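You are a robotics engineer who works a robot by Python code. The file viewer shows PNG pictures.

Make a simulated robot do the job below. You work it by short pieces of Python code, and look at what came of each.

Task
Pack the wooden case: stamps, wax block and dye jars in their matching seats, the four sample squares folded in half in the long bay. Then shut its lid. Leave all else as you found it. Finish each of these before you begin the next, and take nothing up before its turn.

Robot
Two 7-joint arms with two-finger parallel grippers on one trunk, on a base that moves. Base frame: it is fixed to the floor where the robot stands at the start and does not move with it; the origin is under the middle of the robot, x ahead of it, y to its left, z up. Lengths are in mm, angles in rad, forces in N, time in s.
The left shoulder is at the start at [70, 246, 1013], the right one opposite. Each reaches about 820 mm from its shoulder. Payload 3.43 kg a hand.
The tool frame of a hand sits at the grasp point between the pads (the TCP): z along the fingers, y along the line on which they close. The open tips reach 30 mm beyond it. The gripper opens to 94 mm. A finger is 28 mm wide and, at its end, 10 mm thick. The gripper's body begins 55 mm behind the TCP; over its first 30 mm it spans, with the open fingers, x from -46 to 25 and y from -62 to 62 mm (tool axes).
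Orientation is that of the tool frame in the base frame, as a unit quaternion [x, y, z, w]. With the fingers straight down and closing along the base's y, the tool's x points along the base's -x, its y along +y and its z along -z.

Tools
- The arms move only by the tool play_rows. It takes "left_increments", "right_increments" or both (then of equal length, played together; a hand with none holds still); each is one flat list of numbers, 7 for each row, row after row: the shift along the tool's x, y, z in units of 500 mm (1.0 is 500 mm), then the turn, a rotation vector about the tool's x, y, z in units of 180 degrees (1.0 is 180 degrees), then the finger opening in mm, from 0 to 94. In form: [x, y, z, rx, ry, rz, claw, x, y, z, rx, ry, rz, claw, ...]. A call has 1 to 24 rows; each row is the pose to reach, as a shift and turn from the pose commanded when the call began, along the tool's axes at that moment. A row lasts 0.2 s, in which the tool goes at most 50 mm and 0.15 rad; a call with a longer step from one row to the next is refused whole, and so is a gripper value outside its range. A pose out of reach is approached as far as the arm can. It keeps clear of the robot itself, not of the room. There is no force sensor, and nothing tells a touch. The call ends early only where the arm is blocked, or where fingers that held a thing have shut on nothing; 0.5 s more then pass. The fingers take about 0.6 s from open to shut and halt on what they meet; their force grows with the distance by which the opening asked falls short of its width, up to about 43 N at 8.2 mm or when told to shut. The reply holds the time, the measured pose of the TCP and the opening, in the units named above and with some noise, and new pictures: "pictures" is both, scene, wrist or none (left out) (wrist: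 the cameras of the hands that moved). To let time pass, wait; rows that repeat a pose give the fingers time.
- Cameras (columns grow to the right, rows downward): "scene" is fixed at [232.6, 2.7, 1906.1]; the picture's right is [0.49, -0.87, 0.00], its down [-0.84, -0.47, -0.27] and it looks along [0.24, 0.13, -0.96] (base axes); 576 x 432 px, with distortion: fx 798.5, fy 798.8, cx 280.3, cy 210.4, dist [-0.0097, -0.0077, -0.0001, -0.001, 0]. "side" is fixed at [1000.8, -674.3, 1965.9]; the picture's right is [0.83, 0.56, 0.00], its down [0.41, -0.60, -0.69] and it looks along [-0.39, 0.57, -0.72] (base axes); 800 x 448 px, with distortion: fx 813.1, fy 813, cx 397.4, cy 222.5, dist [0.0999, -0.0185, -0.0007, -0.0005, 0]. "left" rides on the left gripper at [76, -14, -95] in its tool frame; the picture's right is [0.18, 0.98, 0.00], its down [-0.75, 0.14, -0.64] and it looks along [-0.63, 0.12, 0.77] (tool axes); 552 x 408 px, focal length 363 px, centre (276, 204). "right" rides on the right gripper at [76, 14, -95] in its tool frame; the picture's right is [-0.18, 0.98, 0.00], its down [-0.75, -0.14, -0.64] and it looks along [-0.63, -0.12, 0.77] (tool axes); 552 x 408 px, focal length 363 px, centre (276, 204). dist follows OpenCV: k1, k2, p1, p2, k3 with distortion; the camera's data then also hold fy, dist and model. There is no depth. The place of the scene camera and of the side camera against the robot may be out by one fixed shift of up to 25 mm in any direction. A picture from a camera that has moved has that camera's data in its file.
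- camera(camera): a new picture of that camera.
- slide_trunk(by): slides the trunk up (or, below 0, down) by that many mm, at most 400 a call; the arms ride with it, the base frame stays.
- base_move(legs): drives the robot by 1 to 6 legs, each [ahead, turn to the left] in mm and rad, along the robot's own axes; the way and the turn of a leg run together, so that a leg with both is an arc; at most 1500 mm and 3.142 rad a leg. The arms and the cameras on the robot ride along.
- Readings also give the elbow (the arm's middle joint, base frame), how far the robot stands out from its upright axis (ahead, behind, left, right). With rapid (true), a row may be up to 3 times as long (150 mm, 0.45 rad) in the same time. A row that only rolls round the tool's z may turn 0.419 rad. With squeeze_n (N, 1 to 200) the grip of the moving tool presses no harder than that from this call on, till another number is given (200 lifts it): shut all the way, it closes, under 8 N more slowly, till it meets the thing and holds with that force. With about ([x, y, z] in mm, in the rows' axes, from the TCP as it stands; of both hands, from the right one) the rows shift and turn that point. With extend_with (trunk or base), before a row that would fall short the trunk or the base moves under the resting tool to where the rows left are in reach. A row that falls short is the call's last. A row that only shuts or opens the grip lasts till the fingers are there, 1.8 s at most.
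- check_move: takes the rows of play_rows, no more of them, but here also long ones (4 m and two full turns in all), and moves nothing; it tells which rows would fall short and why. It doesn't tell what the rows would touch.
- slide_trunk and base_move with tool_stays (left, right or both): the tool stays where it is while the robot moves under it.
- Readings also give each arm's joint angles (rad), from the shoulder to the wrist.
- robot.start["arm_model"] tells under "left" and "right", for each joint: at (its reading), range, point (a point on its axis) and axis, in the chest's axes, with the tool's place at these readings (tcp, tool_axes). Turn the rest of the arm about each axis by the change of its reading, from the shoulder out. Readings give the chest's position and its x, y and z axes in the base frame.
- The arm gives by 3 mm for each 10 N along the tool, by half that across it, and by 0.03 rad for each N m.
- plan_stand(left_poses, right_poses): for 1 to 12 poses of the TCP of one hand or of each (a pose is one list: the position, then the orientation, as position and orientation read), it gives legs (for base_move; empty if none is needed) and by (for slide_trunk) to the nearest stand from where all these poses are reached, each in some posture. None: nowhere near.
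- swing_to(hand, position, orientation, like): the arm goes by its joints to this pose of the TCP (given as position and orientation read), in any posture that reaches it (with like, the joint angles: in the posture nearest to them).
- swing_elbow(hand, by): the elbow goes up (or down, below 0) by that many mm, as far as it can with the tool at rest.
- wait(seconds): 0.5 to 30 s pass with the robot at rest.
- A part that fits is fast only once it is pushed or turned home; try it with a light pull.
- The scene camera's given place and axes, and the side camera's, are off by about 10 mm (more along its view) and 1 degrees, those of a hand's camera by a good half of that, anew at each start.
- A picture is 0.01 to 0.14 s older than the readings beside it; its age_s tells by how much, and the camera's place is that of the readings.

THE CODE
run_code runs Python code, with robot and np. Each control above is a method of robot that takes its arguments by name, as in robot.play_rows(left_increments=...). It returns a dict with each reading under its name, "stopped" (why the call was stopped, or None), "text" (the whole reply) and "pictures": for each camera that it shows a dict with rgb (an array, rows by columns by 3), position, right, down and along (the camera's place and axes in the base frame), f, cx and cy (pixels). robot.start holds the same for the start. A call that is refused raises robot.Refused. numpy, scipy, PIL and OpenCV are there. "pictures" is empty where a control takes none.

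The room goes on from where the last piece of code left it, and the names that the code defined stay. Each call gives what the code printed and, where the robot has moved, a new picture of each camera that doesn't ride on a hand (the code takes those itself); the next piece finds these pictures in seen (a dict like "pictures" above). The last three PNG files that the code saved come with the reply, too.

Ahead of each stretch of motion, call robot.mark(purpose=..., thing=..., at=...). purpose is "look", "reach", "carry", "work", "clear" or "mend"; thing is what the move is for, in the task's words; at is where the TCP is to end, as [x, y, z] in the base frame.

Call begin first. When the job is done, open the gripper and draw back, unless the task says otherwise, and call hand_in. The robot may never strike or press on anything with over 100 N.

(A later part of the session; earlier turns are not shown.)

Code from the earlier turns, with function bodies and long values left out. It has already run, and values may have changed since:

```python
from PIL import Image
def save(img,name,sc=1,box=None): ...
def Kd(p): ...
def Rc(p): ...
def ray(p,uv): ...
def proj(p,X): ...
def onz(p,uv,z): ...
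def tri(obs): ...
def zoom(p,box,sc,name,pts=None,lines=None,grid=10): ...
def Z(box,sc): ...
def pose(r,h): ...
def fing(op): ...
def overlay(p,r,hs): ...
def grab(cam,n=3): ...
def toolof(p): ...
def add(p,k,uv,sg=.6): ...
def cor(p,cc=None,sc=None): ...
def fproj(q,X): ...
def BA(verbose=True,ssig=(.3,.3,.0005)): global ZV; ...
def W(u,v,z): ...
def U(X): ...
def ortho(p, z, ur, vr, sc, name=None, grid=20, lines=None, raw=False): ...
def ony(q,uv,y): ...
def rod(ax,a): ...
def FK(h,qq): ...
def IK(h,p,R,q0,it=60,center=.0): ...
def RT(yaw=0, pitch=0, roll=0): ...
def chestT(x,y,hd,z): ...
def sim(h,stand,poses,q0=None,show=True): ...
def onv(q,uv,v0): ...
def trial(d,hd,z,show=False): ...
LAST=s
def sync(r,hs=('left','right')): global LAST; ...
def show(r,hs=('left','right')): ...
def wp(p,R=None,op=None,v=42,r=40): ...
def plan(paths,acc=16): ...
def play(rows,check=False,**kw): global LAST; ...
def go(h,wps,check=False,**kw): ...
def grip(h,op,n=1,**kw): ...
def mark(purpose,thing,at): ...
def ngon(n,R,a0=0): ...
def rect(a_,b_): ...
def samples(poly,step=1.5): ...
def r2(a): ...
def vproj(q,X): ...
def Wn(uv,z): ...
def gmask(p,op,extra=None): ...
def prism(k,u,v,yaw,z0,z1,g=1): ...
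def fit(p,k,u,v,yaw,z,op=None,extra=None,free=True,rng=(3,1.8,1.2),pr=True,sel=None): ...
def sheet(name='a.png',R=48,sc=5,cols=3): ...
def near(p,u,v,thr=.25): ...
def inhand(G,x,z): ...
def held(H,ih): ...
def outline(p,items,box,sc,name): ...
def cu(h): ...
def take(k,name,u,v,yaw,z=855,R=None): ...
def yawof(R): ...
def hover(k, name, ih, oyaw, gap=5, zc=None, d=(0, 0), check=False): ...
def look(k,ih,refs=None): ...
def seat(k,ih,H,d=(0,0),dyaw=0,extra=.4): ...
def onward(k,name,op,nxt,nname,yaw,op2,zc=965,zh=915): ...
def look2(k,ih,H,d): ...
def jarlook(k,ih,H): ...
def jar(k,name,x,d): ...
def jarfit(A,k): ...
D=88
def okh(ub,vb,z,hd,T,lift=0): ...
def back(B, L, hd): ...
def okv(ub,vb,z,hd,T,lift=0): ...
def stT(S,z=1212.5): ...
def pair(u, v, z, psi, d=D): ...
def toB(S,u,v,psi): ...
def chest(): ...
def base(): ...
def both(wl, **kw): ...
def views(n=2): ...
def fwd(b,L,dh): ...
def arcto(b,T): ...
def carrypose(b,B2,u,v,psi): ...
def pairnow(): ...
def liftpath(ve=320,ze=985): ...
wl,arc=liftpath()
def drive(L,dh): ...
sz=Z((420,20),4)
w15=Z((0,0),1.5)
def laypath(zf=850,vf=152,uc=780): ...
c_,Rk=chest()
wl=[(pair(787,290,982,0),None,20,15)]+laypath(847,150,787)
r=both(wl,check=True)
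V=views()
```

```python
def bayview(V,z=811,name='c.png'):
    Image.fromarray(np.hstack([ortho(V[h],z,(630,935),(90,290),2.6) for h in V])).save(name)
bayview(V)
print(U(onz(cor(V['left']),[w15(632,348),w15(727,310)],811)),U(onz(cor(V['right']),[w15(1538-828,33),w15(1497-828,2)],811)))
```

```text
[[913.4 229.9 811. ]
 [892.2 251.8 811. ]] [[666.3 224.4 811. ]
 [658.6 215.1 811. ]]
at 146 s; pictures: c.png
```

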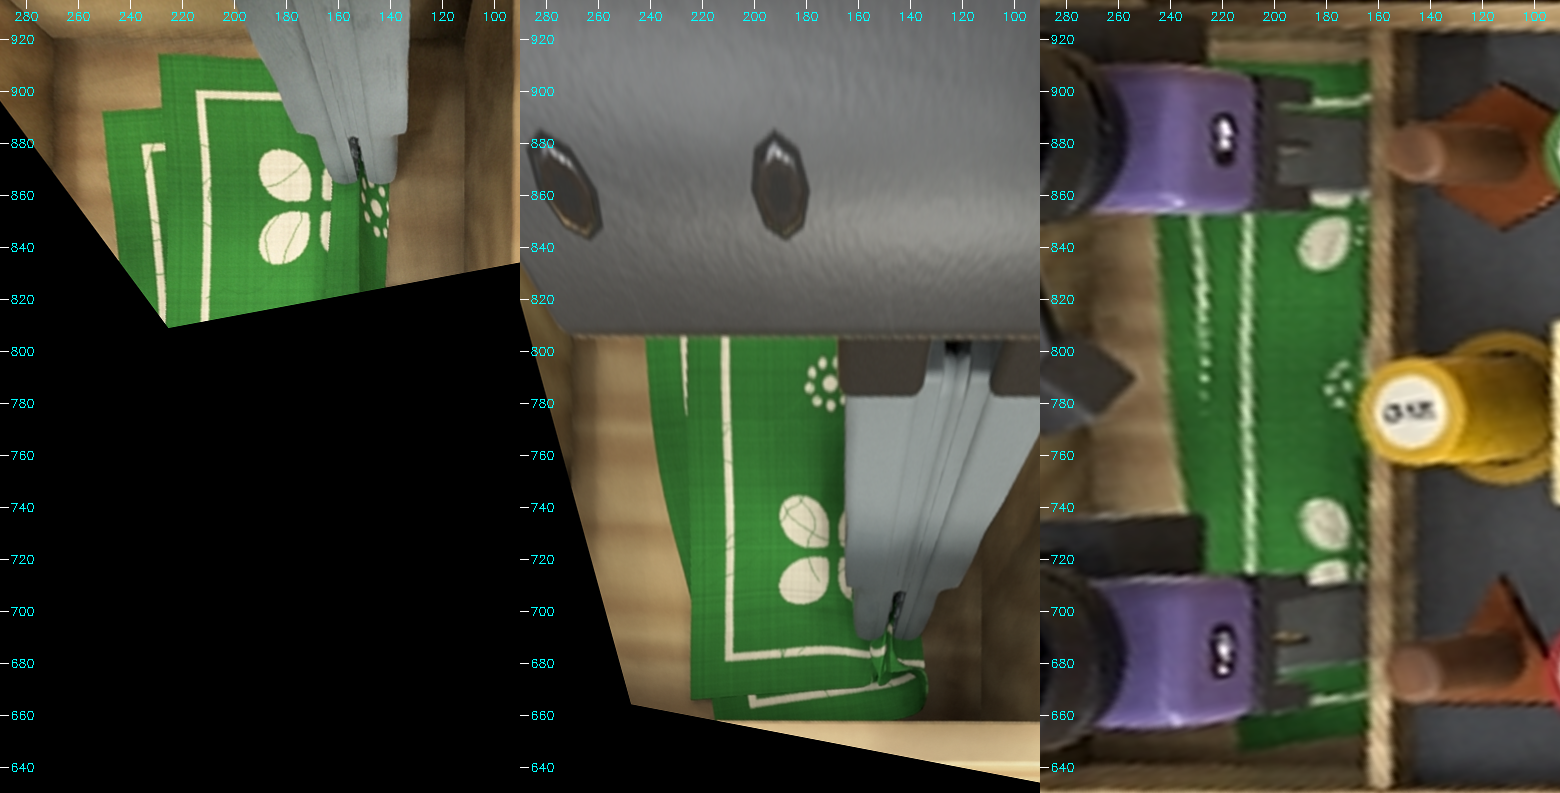

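```python
wl=[(pair(787,222,955,0),None,20,25),(pair(787,262,968,0),None,12,0)]
mark('mend','green sample square',W(787,262,968)); both(wl); V=views()
```

```text
11 rows
left uvz [875.2 260.8 967.5] ypr [-0.3  0.1  0. ] open 1.9 | off cmd [ 0.2 -1.2 -0.5] [-0.   0.1 -0.3] q [1.99, 0.44, 0.85, 1.58, 1.65, 1.27, -2.01] elbow [ 823.6  558.  1305. ]
right uvz [699.4 261.3 967.4] ypr [0.1 0.  0. ] open 2.2 | off cmd [ 0.4 -0.7 -0.6] [0.  0.  0.1] q [2.11, 0.05, 0.94, 1.83, -0.79, -1.09, 1.14] elbow [ 496.9   72.1 1347. ]
t 148.5 chest [ 358.2  451.2 1212.2]
at 149 s; pictures: scene, side, a.png, b.png
```

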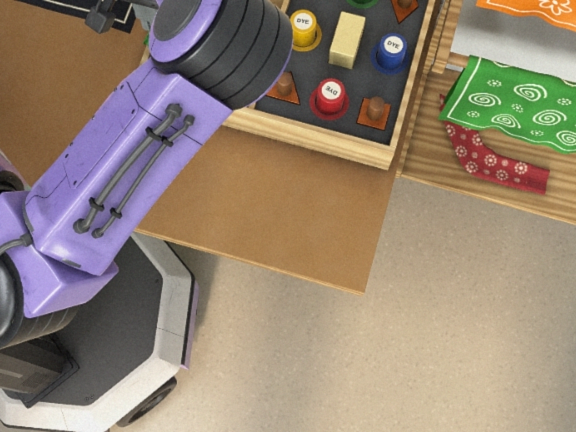

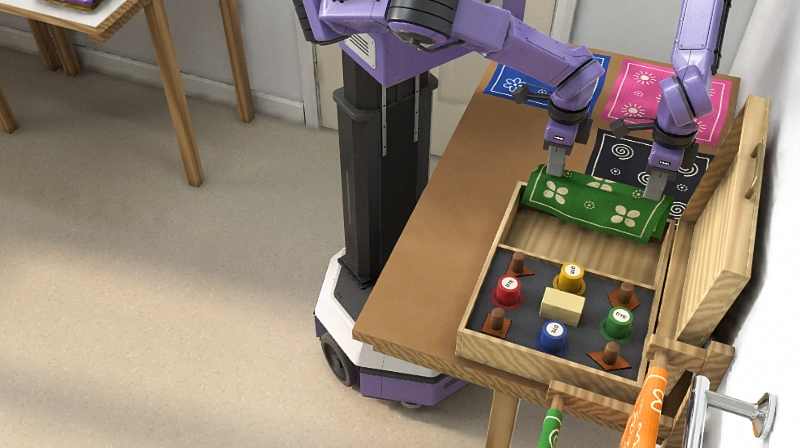

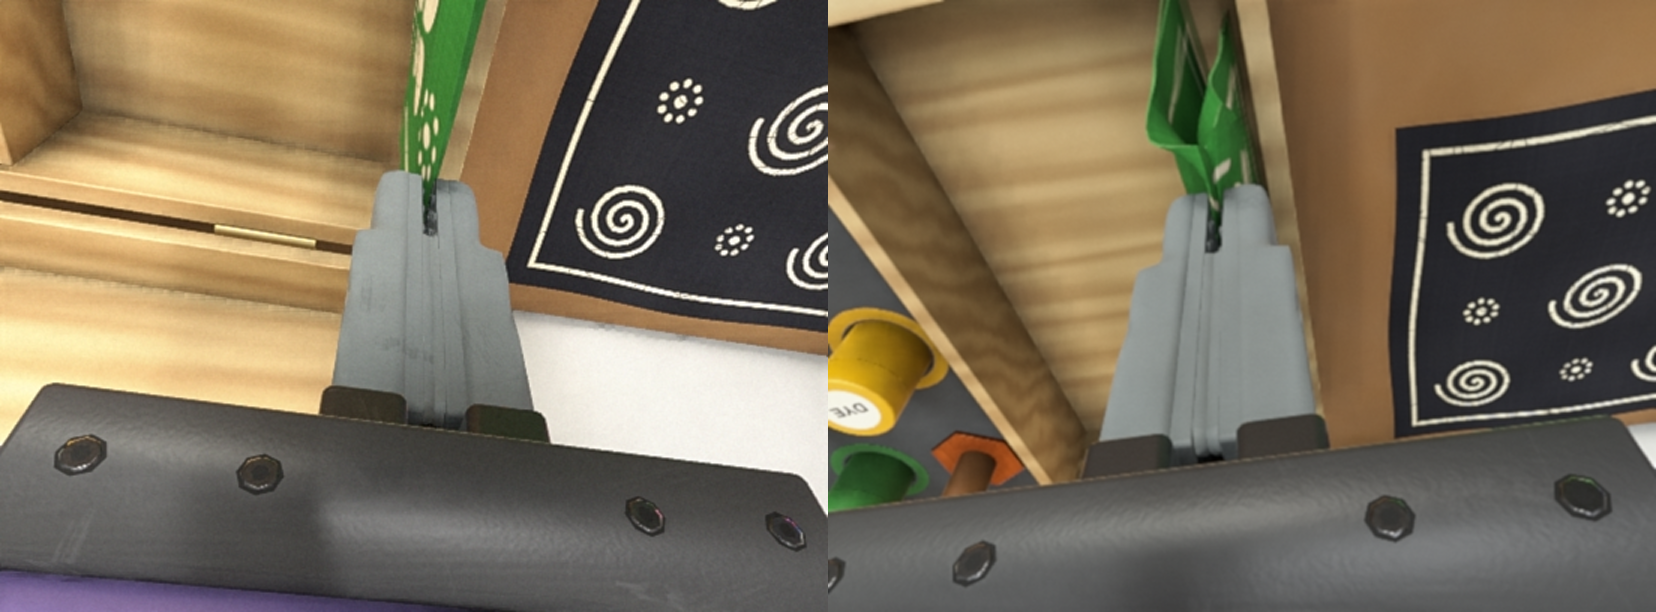

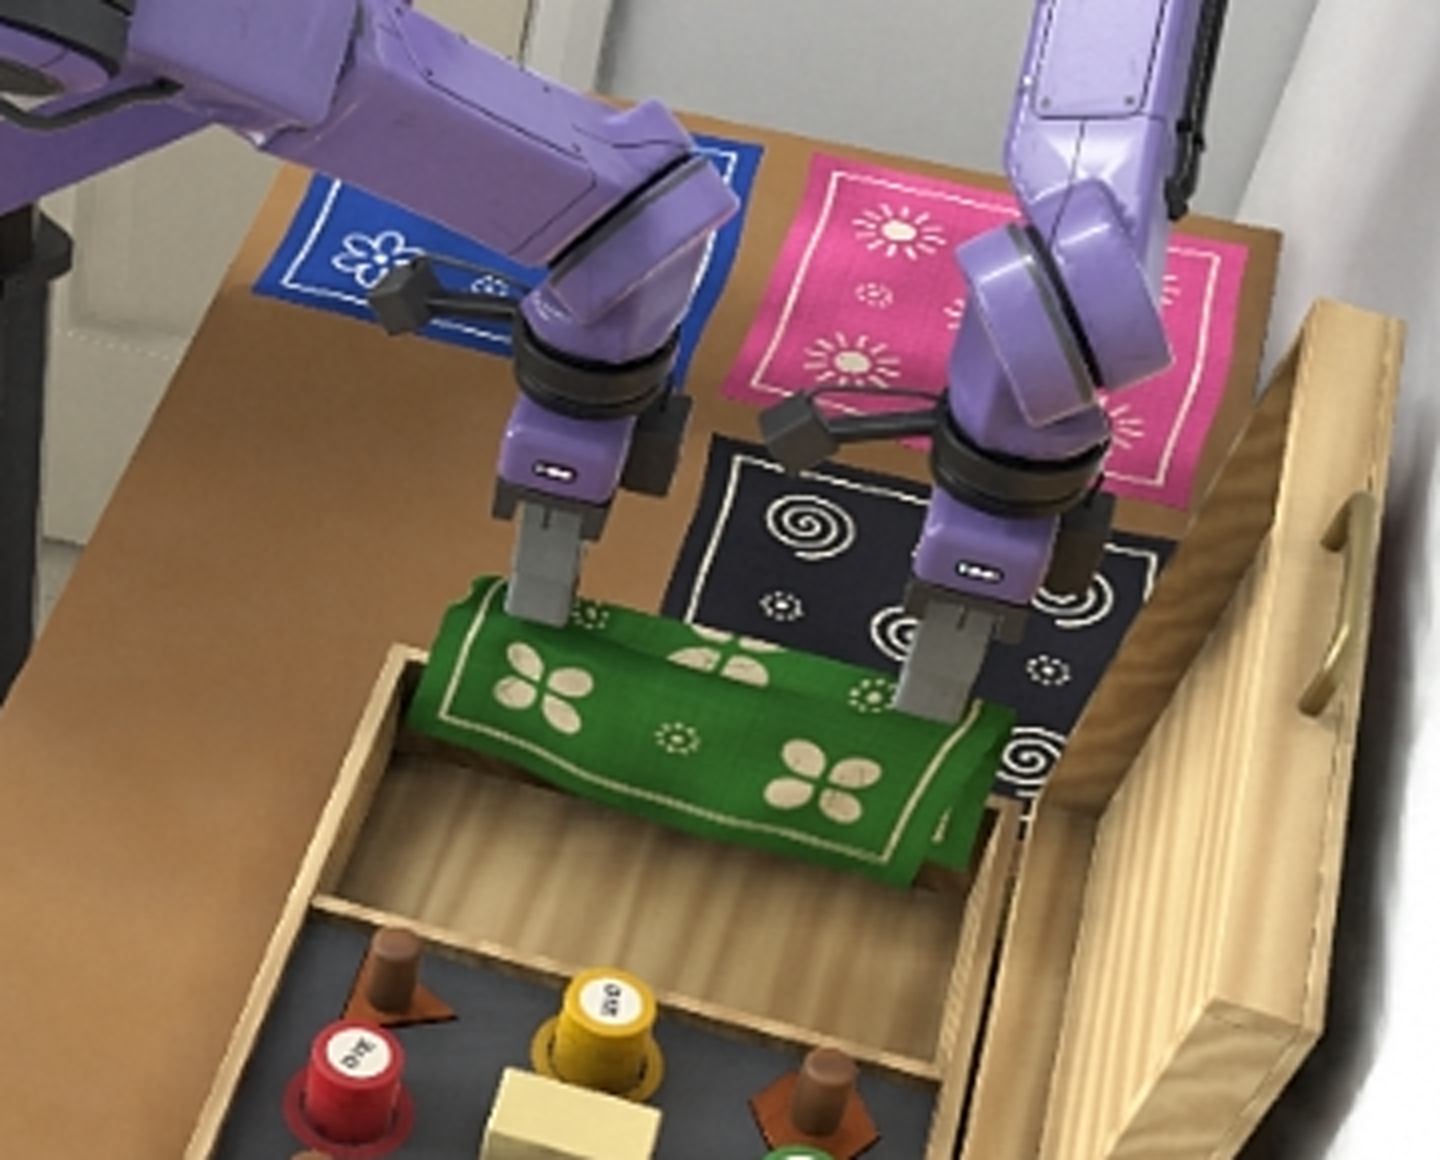

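```python
print(onv(cor(V['side']),[sz(410,725),sz(908,885),sz(963,866)],255))
def lay(uc,dz=0,vf=146): return [(pair(uc,260,950+dz,0),None,10,8),(pair(uc,200,906+dz,0),None,12,25),(pair(uc,vf+4,862+dz,0),None,12,8),(pair(uc,vf,847+dz,0),None,8,0)]
wl=lay(788); r=both(wl,check=True); assert 'every row is in reach' in r['text']
mark('carry','green sample square',W(788,146,847)); both(wl); V=views(); bayview(V)
```

```text
[[650.1 255.  844.9]
 [890.5 255.  825.4]
 [910.5 255.  846.4]]
16 rows: every row is in reach
16 rows
left uvz [875.5 145.6 846.5] ypr [-0.3  0.  -0.1] open 1.9 | off cmd [-0.5 -0.4 -0.5] [-0.1 -0.  -0.3] q [1.54, -0.01, 0.91, 0.82, 1.68, 1.26, -2.17] elbow [ 777.9  431.1 1184. ]
right uvz [700.  145.8 846.5] ypr [0.1 0.  0. ] open 2.2 | off cmd [ 0.  -0.2 -0.5] [0.  0.  0.1] q [1.84, 0.19, 0.73, 1.68, -1.06, -0.92, 0.9] elbow [ 492.1   19.8 1268. ]
t 153.6 chest [ 357.9  451.3 1212.6]
at 154 s; pictures: scene, side, a.png, b.png, c.png
```

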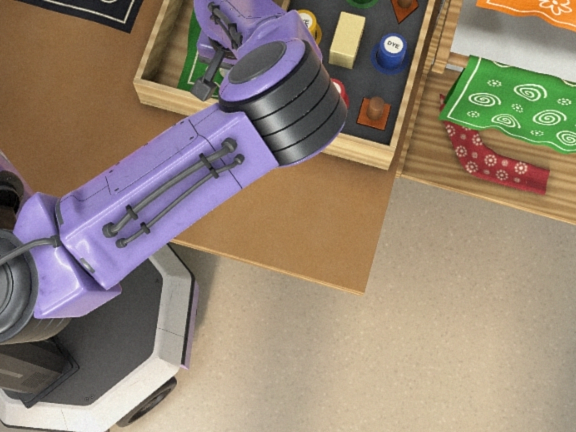

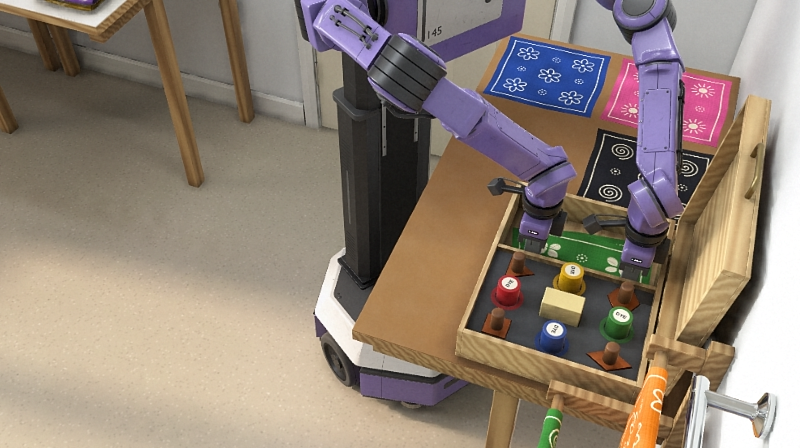

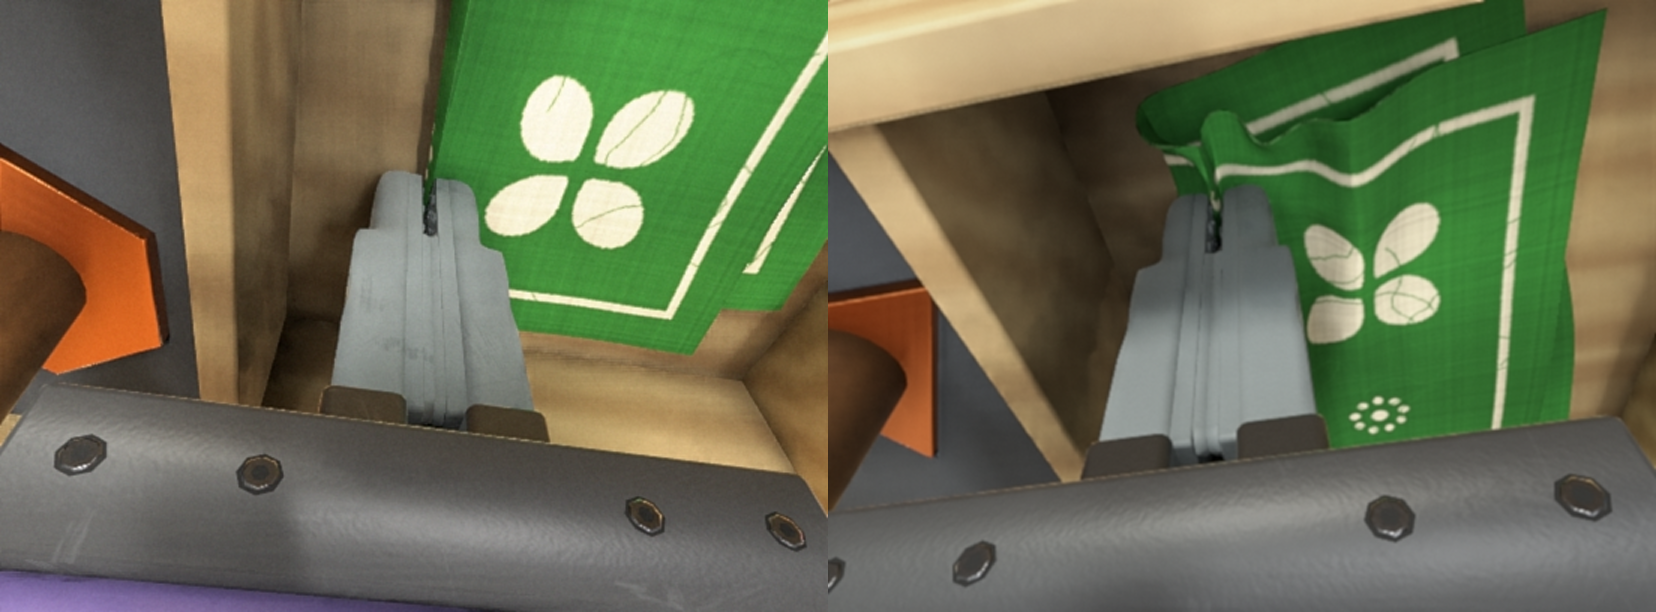

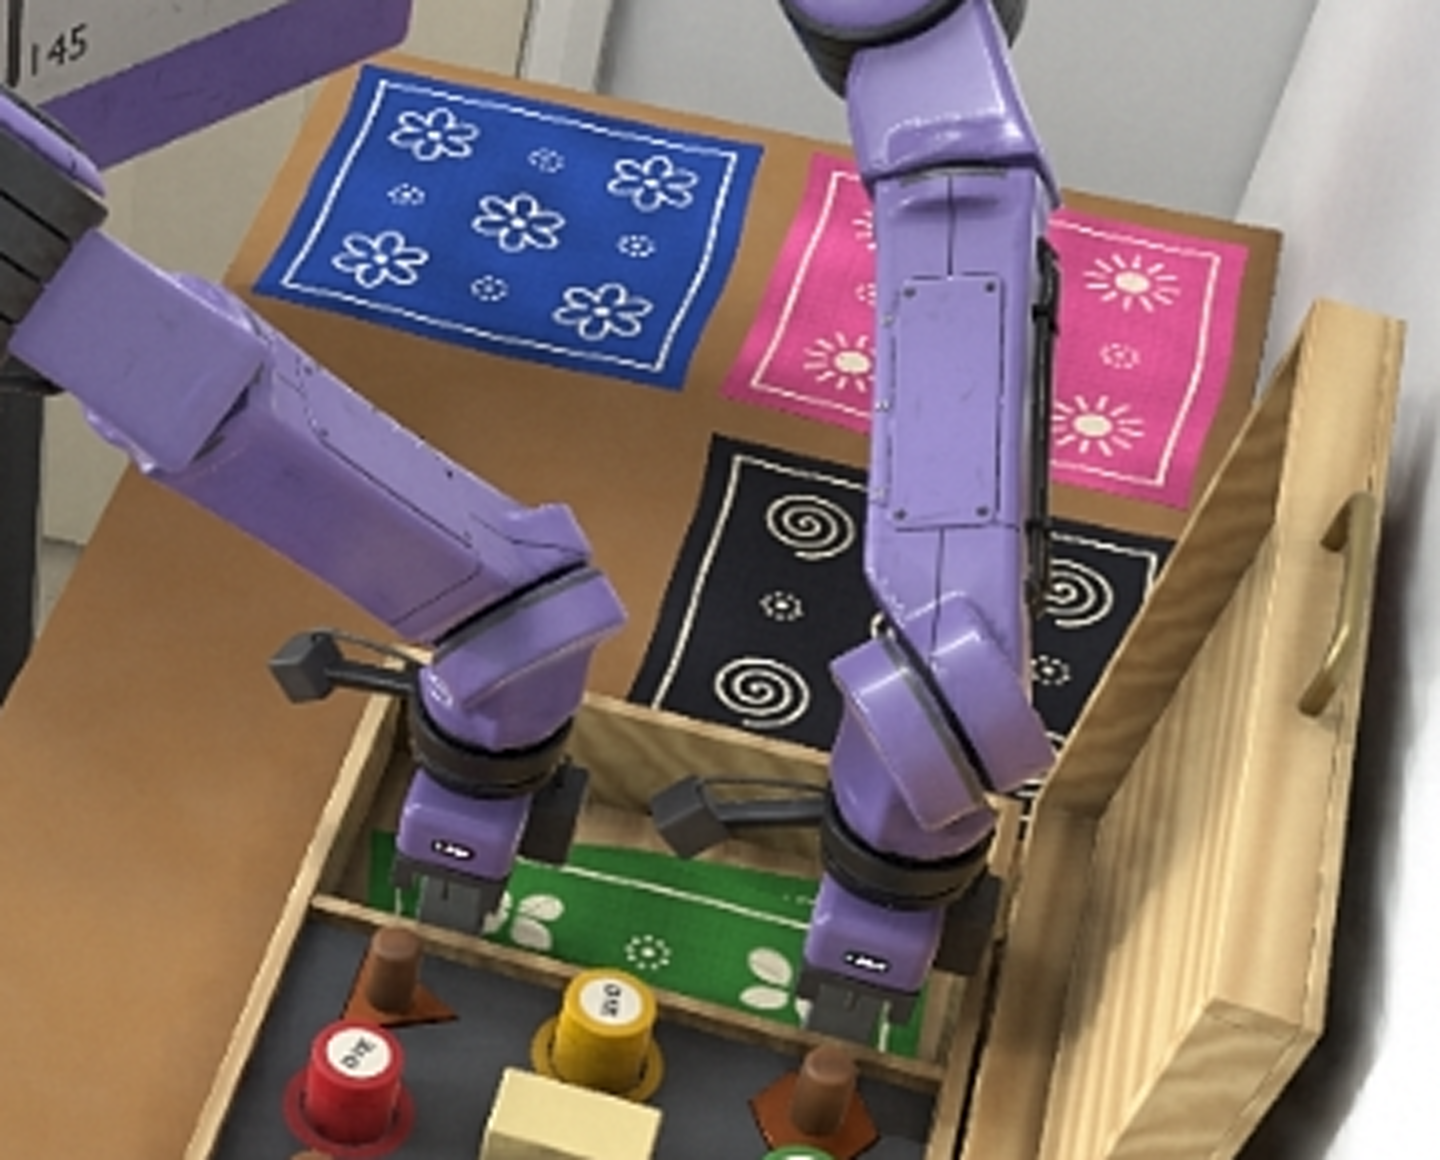

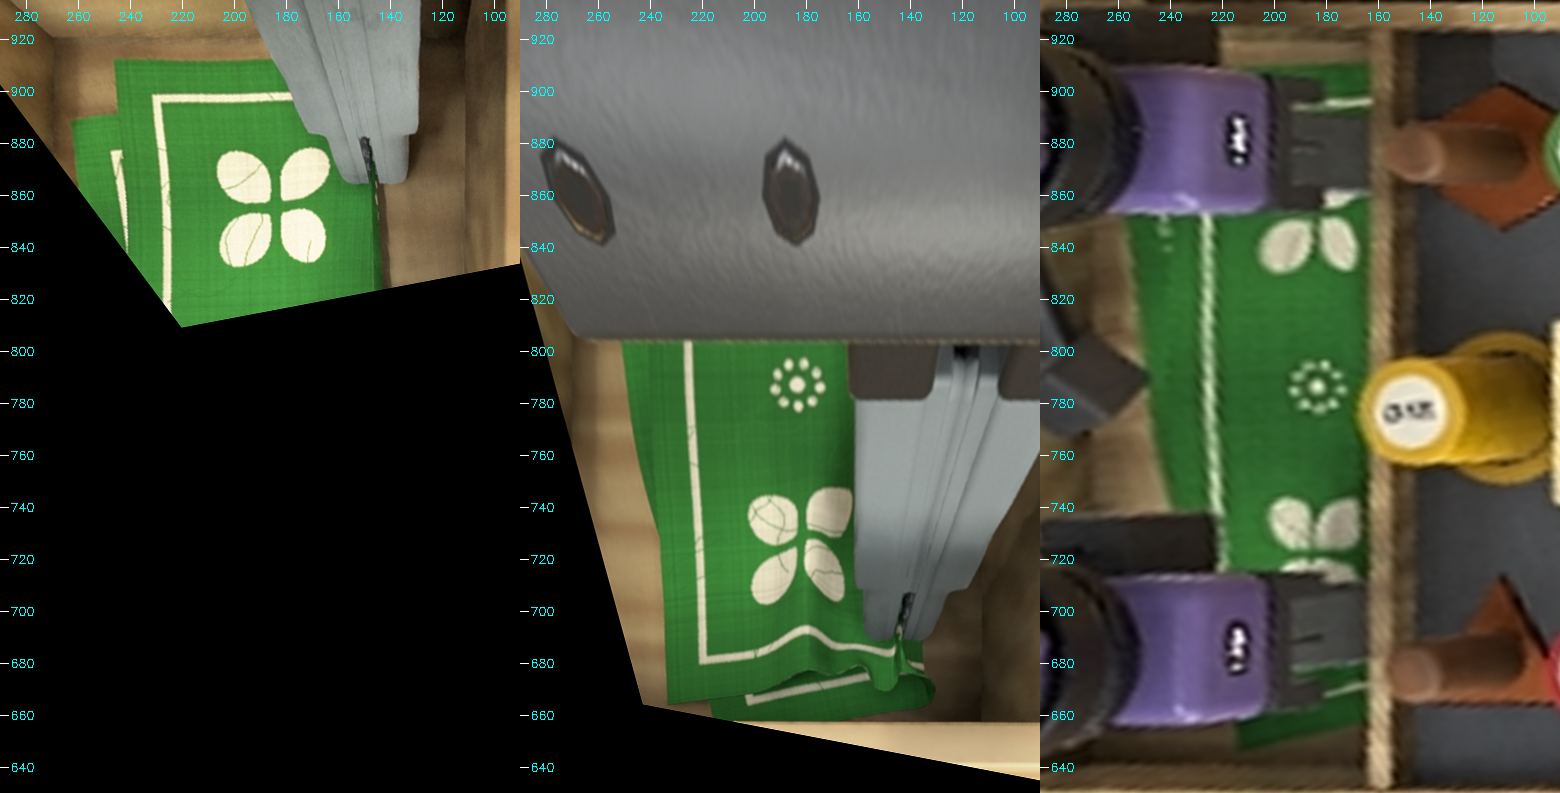

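```python
mark('work','green sample square',W(700,133,851))
play(plan({'right':[wp(W(700.5,133,851),RT(3),v=6)],'left':[wp(W(876,146,849),RT(3),v=6)]})); V=views(); bayview(V)
```

```text
3 rows
right uvz [700.8 132.8 850.5] ypr [ 2.7 -0.   0.1] open 2.2 | off cmd [ 0.3 -0.2 -0.5] [ 0.1  0.  -0.3] q [1.84, 0.23, 0.74, 1.67, -1.06, -0.93, 0.82] elbow [ 485.2   12.2 1268. ]
left uvz [875.7 145.5 849.3] ypr [3.1 0.  0. ] open 1.9 | off cmd [-0.3 -0.5  0.3] [-0.  -0.   0.1] q [1.54, -0.01, 0.91, 0.83, 1.68, 1.27, -2.11] elbow [ 777.9  431.1 1186. ]
t 154.7 chest [ 358.1  451.4 1212.5]
at 155 s; pictures: scene, side, a.png, b.png, c.png
```

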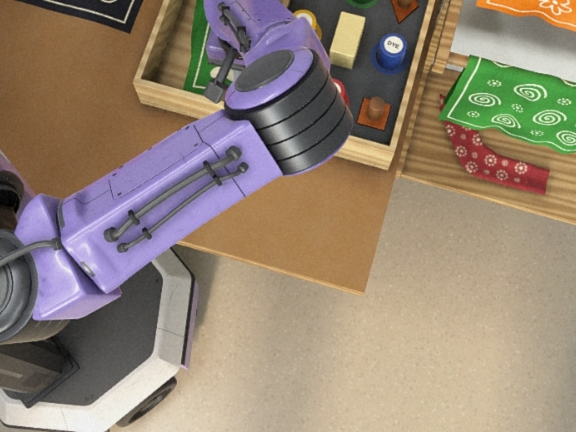

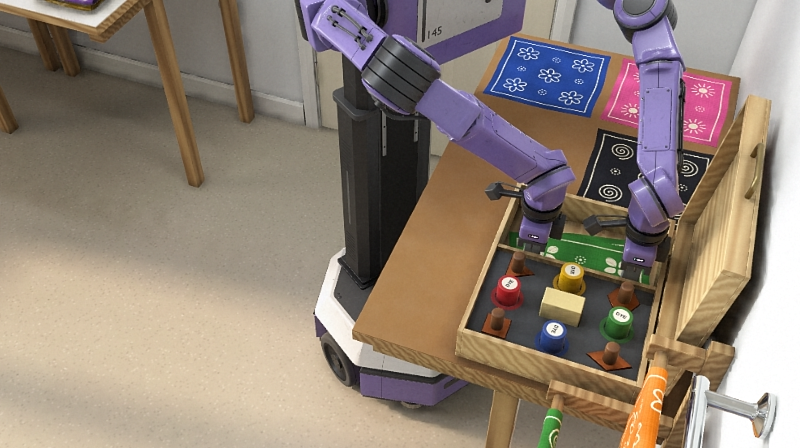

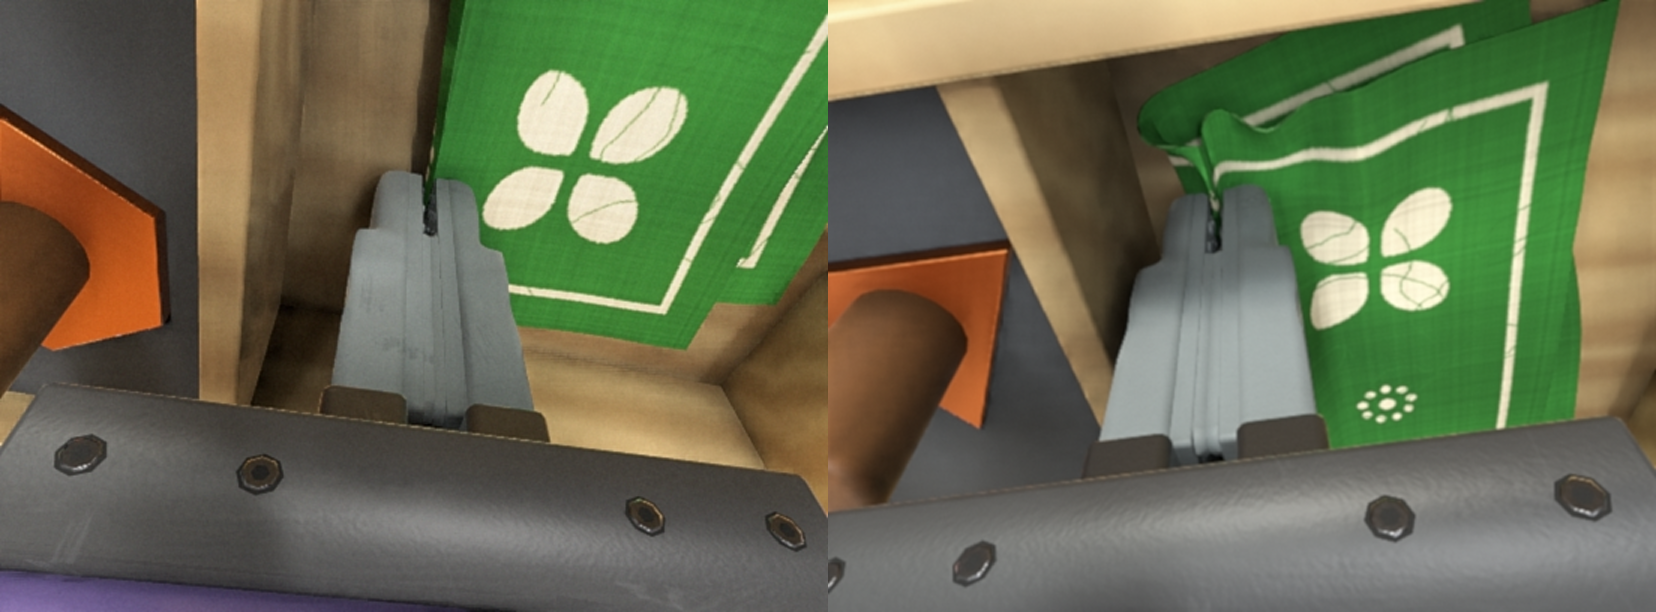

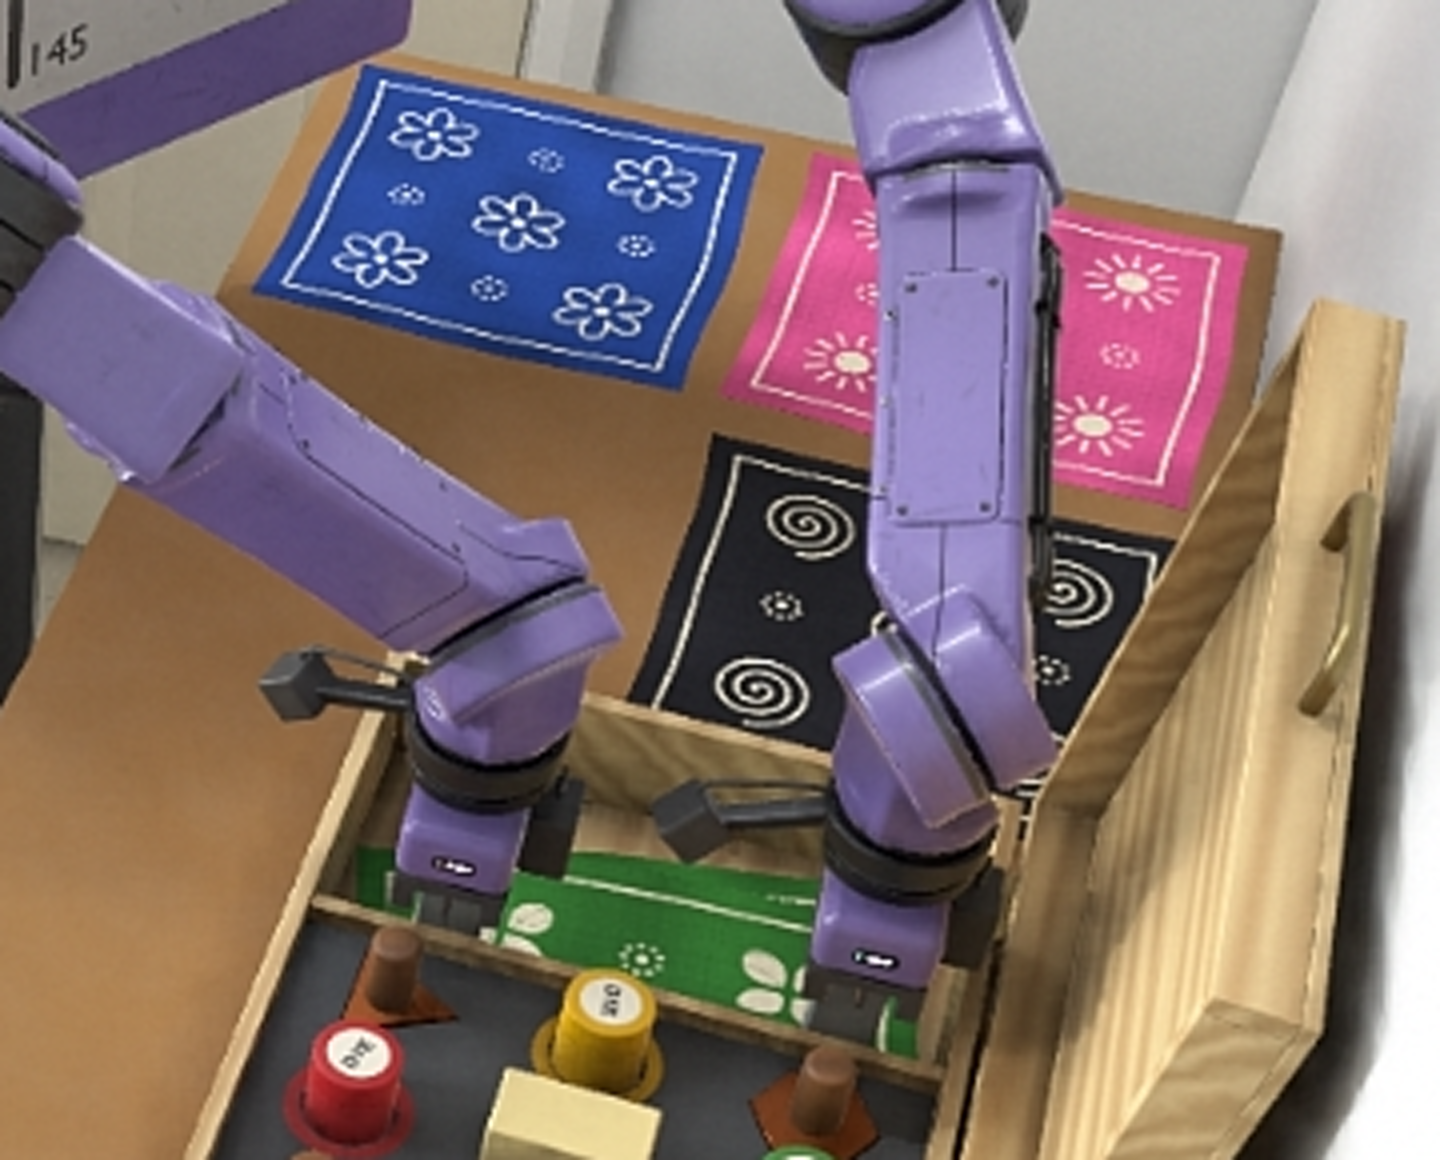

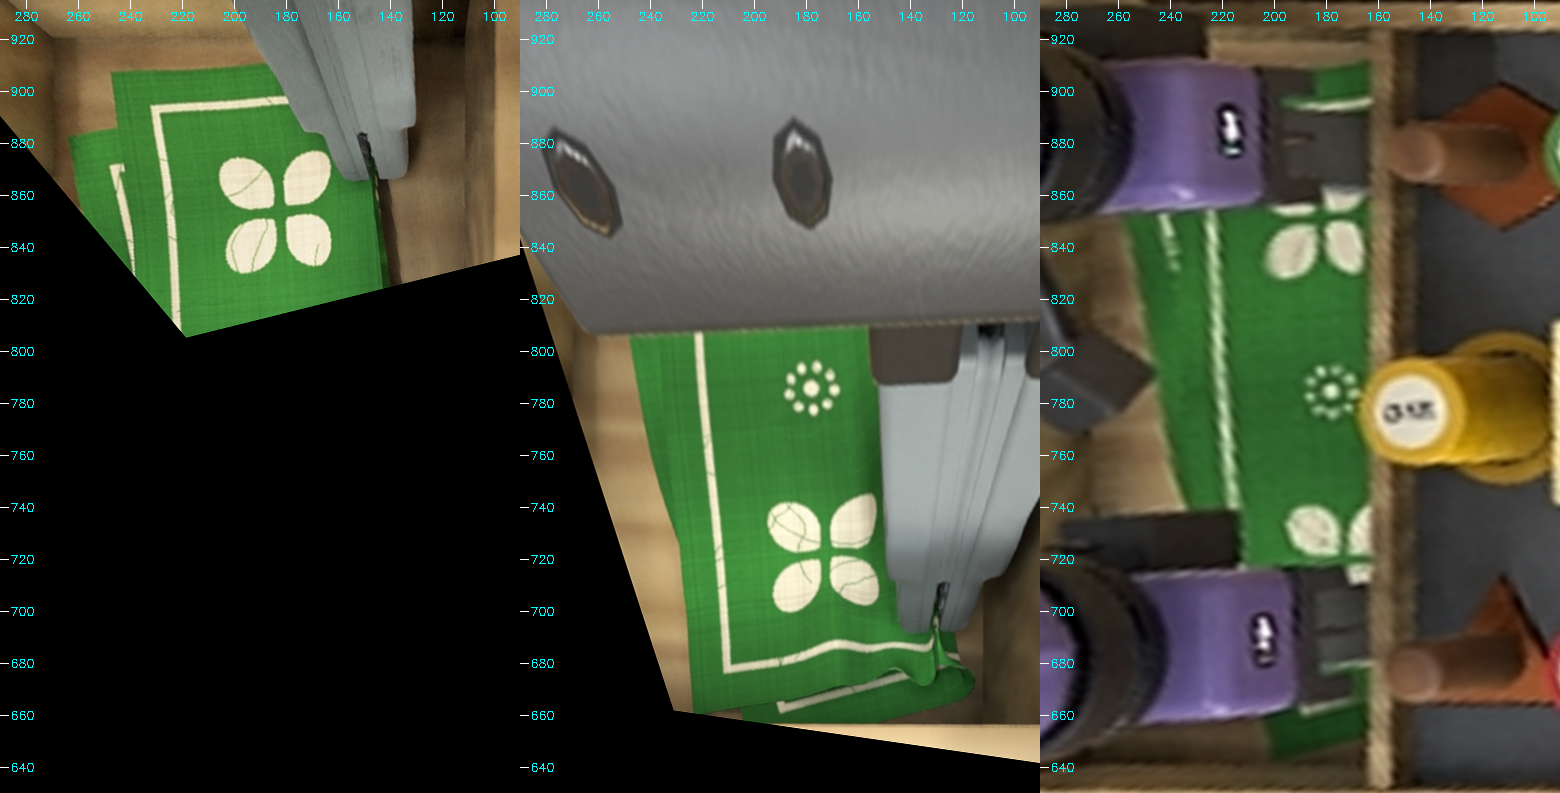

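```python
def pz(u,v,zl,zr,d=D): return dict(left=(W(u+d,v,zl),RT(0)),right=(W(u-d,v,zr),RT(0)))
wl=[(pz(788,225,960,948),None,20,25),(pz(788,278,968,955),None,11,8),(pz(788,275,952,938),None,7,0)]
r=both(wl,check=True); assert 'every row is in reach' in r['text']
mark('mend','green sample square',W(788,275,945)); both(wl); V=views()
```

```text
15 rows: every row is in reach
15 rows
left uvz [876.4 274.6 951.6] ypr [-0.3 -0.1  0.1] open 1.9 | off cmd [ 0.4 -0.4 -0.4] [ 0.1 -0.1 -0.3] q [1.98, 0.47, 0.83, 1.62, 1.62, 1.23, -1.98] elbow [ 827.6  566.3 1300. ]
right uvz [700.6 274.3 937.9] ypr [-0.1 -0.   0.2] open 2.2 | off cmd [ 0.6 -0.7 -0.1] [ 0.2  0.  -0.1] q [2.05, -0.02, 0.92, 1.8, -0.85, -1.03, 1.17] elbow [ 511.8   83.  1330. ]
t 158.2 chest [ 358.2  451.4 1212.4]
at 158 s; pictures: scene, side, a.png, b.png
```

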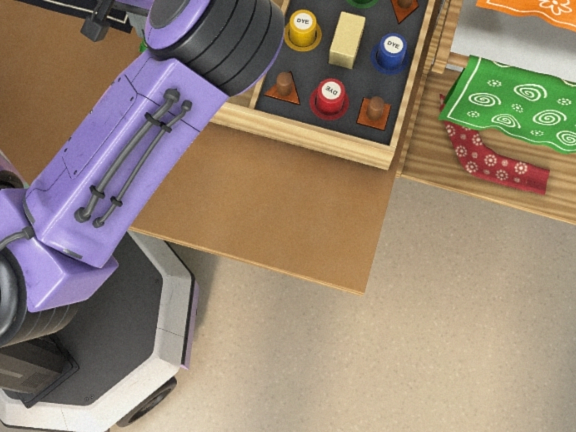

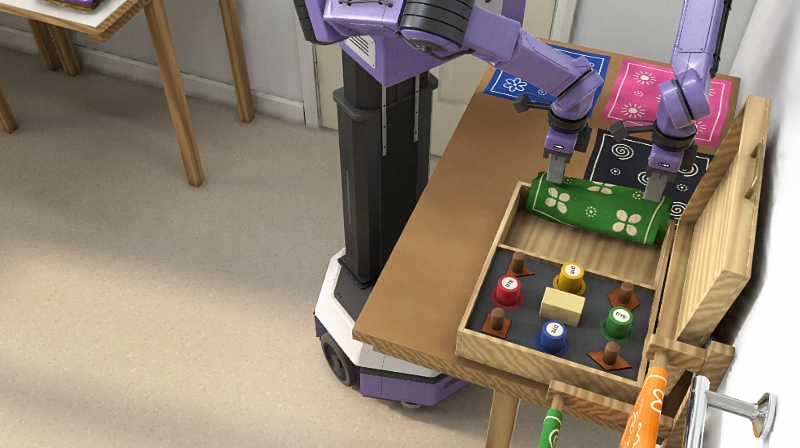

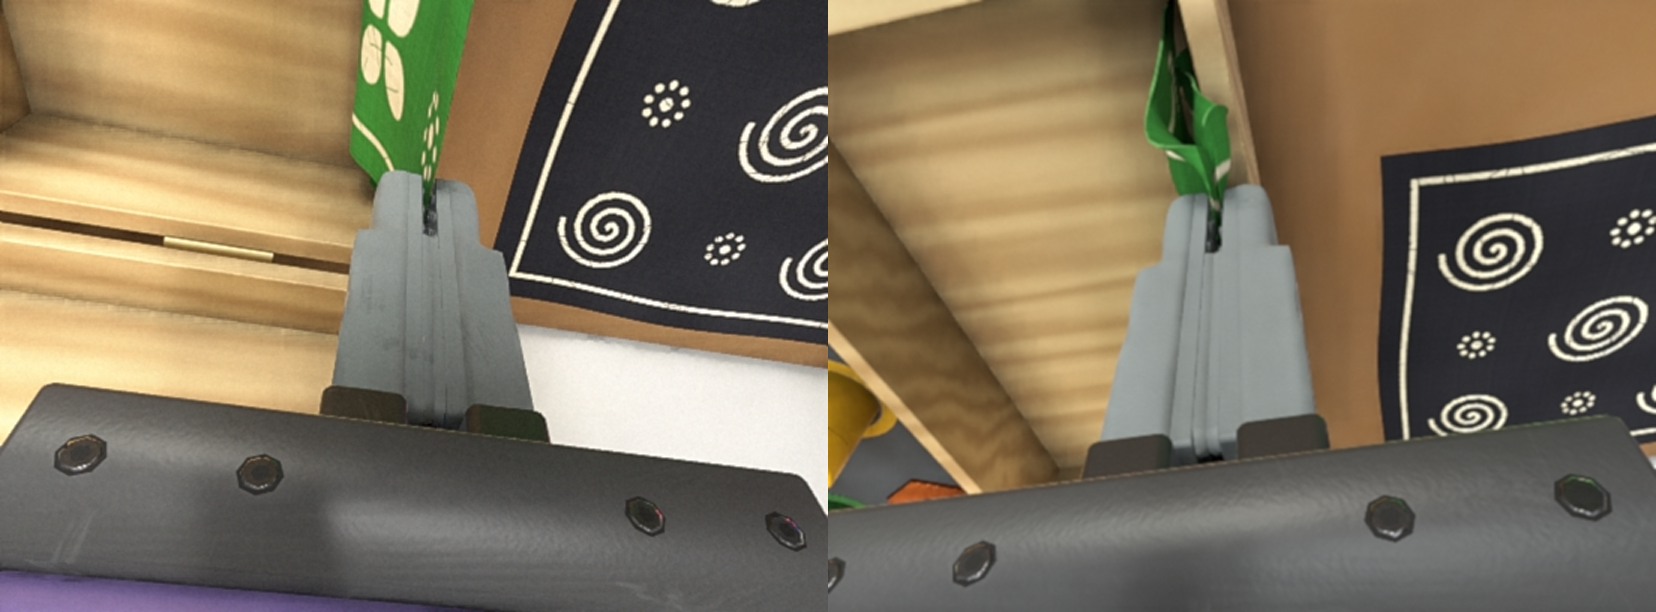

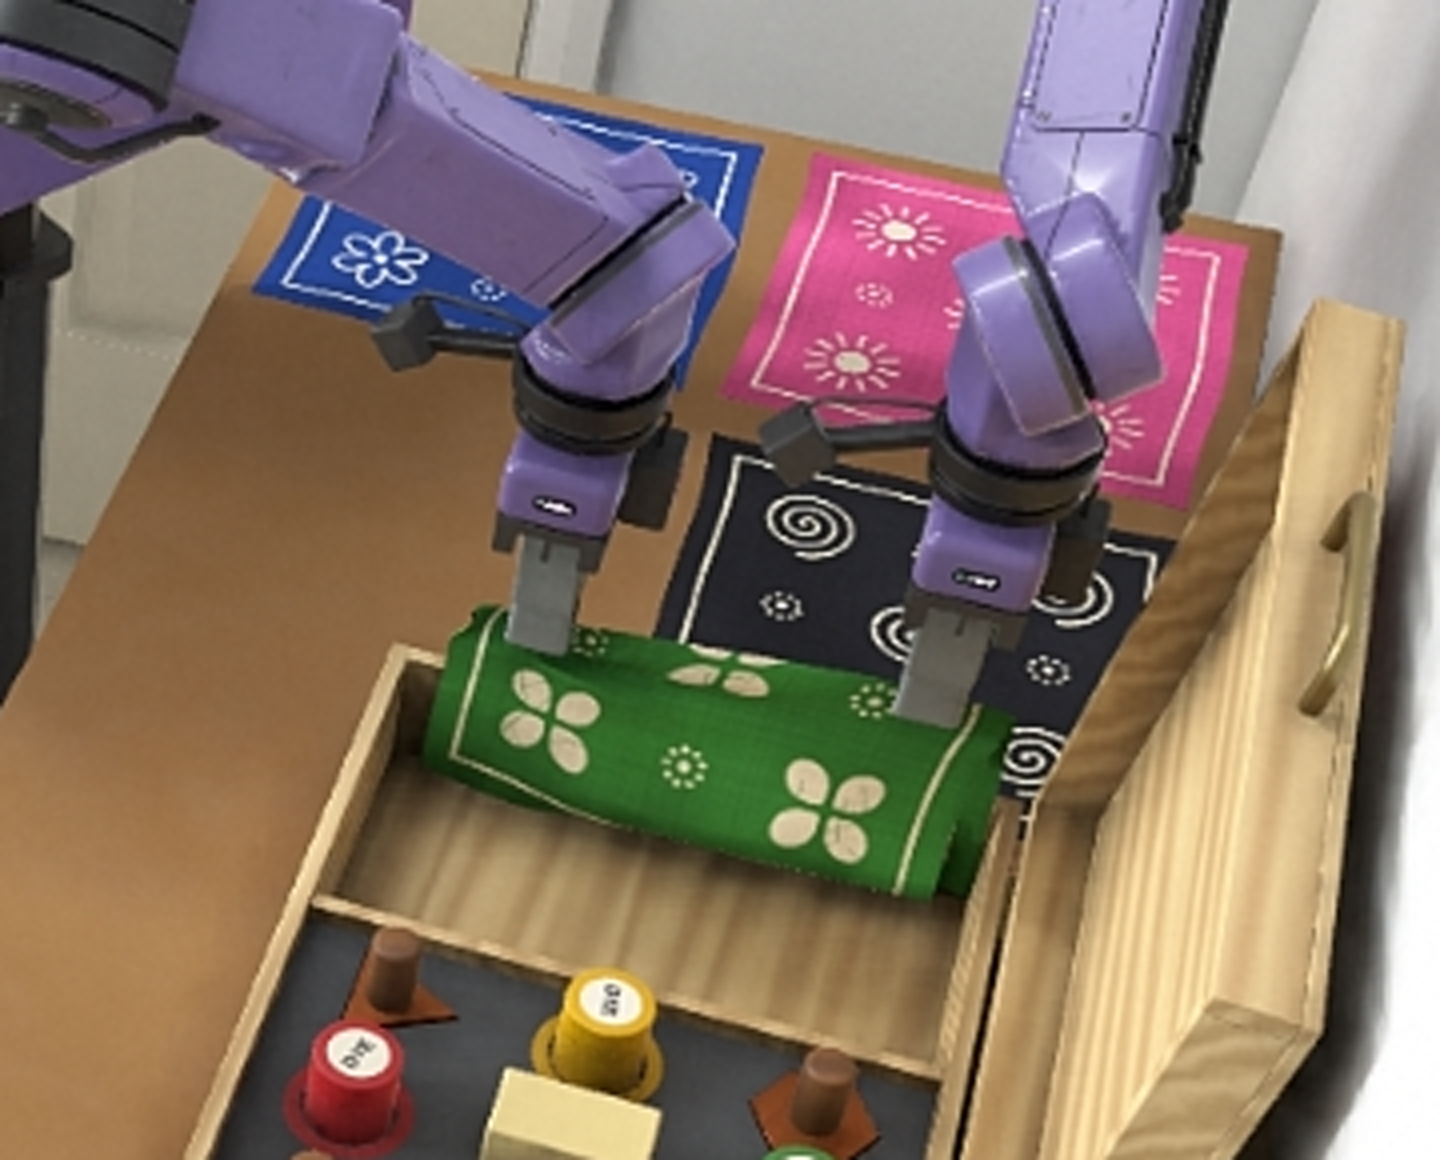

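```python
wl=[(pz(788,226,906,896),None,12,25),(pz(788,174,850,848),None,11,0)]
mark('carry','green sample square',W(788,174,849)); both(wl); V=views(); bayview(V)
```

```text
14 rows
left uvz [875.4 173.4 850.2] ypr [-0.3 -0.1  0.1] open 1.9 | off cmd [-0.6 -0.6  0.2] [ 0.1 -0.1 -0.3] q [1.61, 0.1, 0.89, 1.03, 1.66, 1.21, -2.08] elbow [ 798.1  456.2 1203. ]
right uvz [699.9 173.6 847.6] ypr [-0.1 -0.   0.2] open 2.2 | off cmd [-0.1 -0.4 -0.4] [ 0.2  0.  -0.1] q [1.86, 0.12, 0.73, 1.7, -1.04, -0.88, 0.96] elbow [ 504.1   36.5 1274. ]
t 161.8 chest [ 358.   451.5 1211.3]
at 162 s; pictures: scene, side, a.png, b.png, c.png
```

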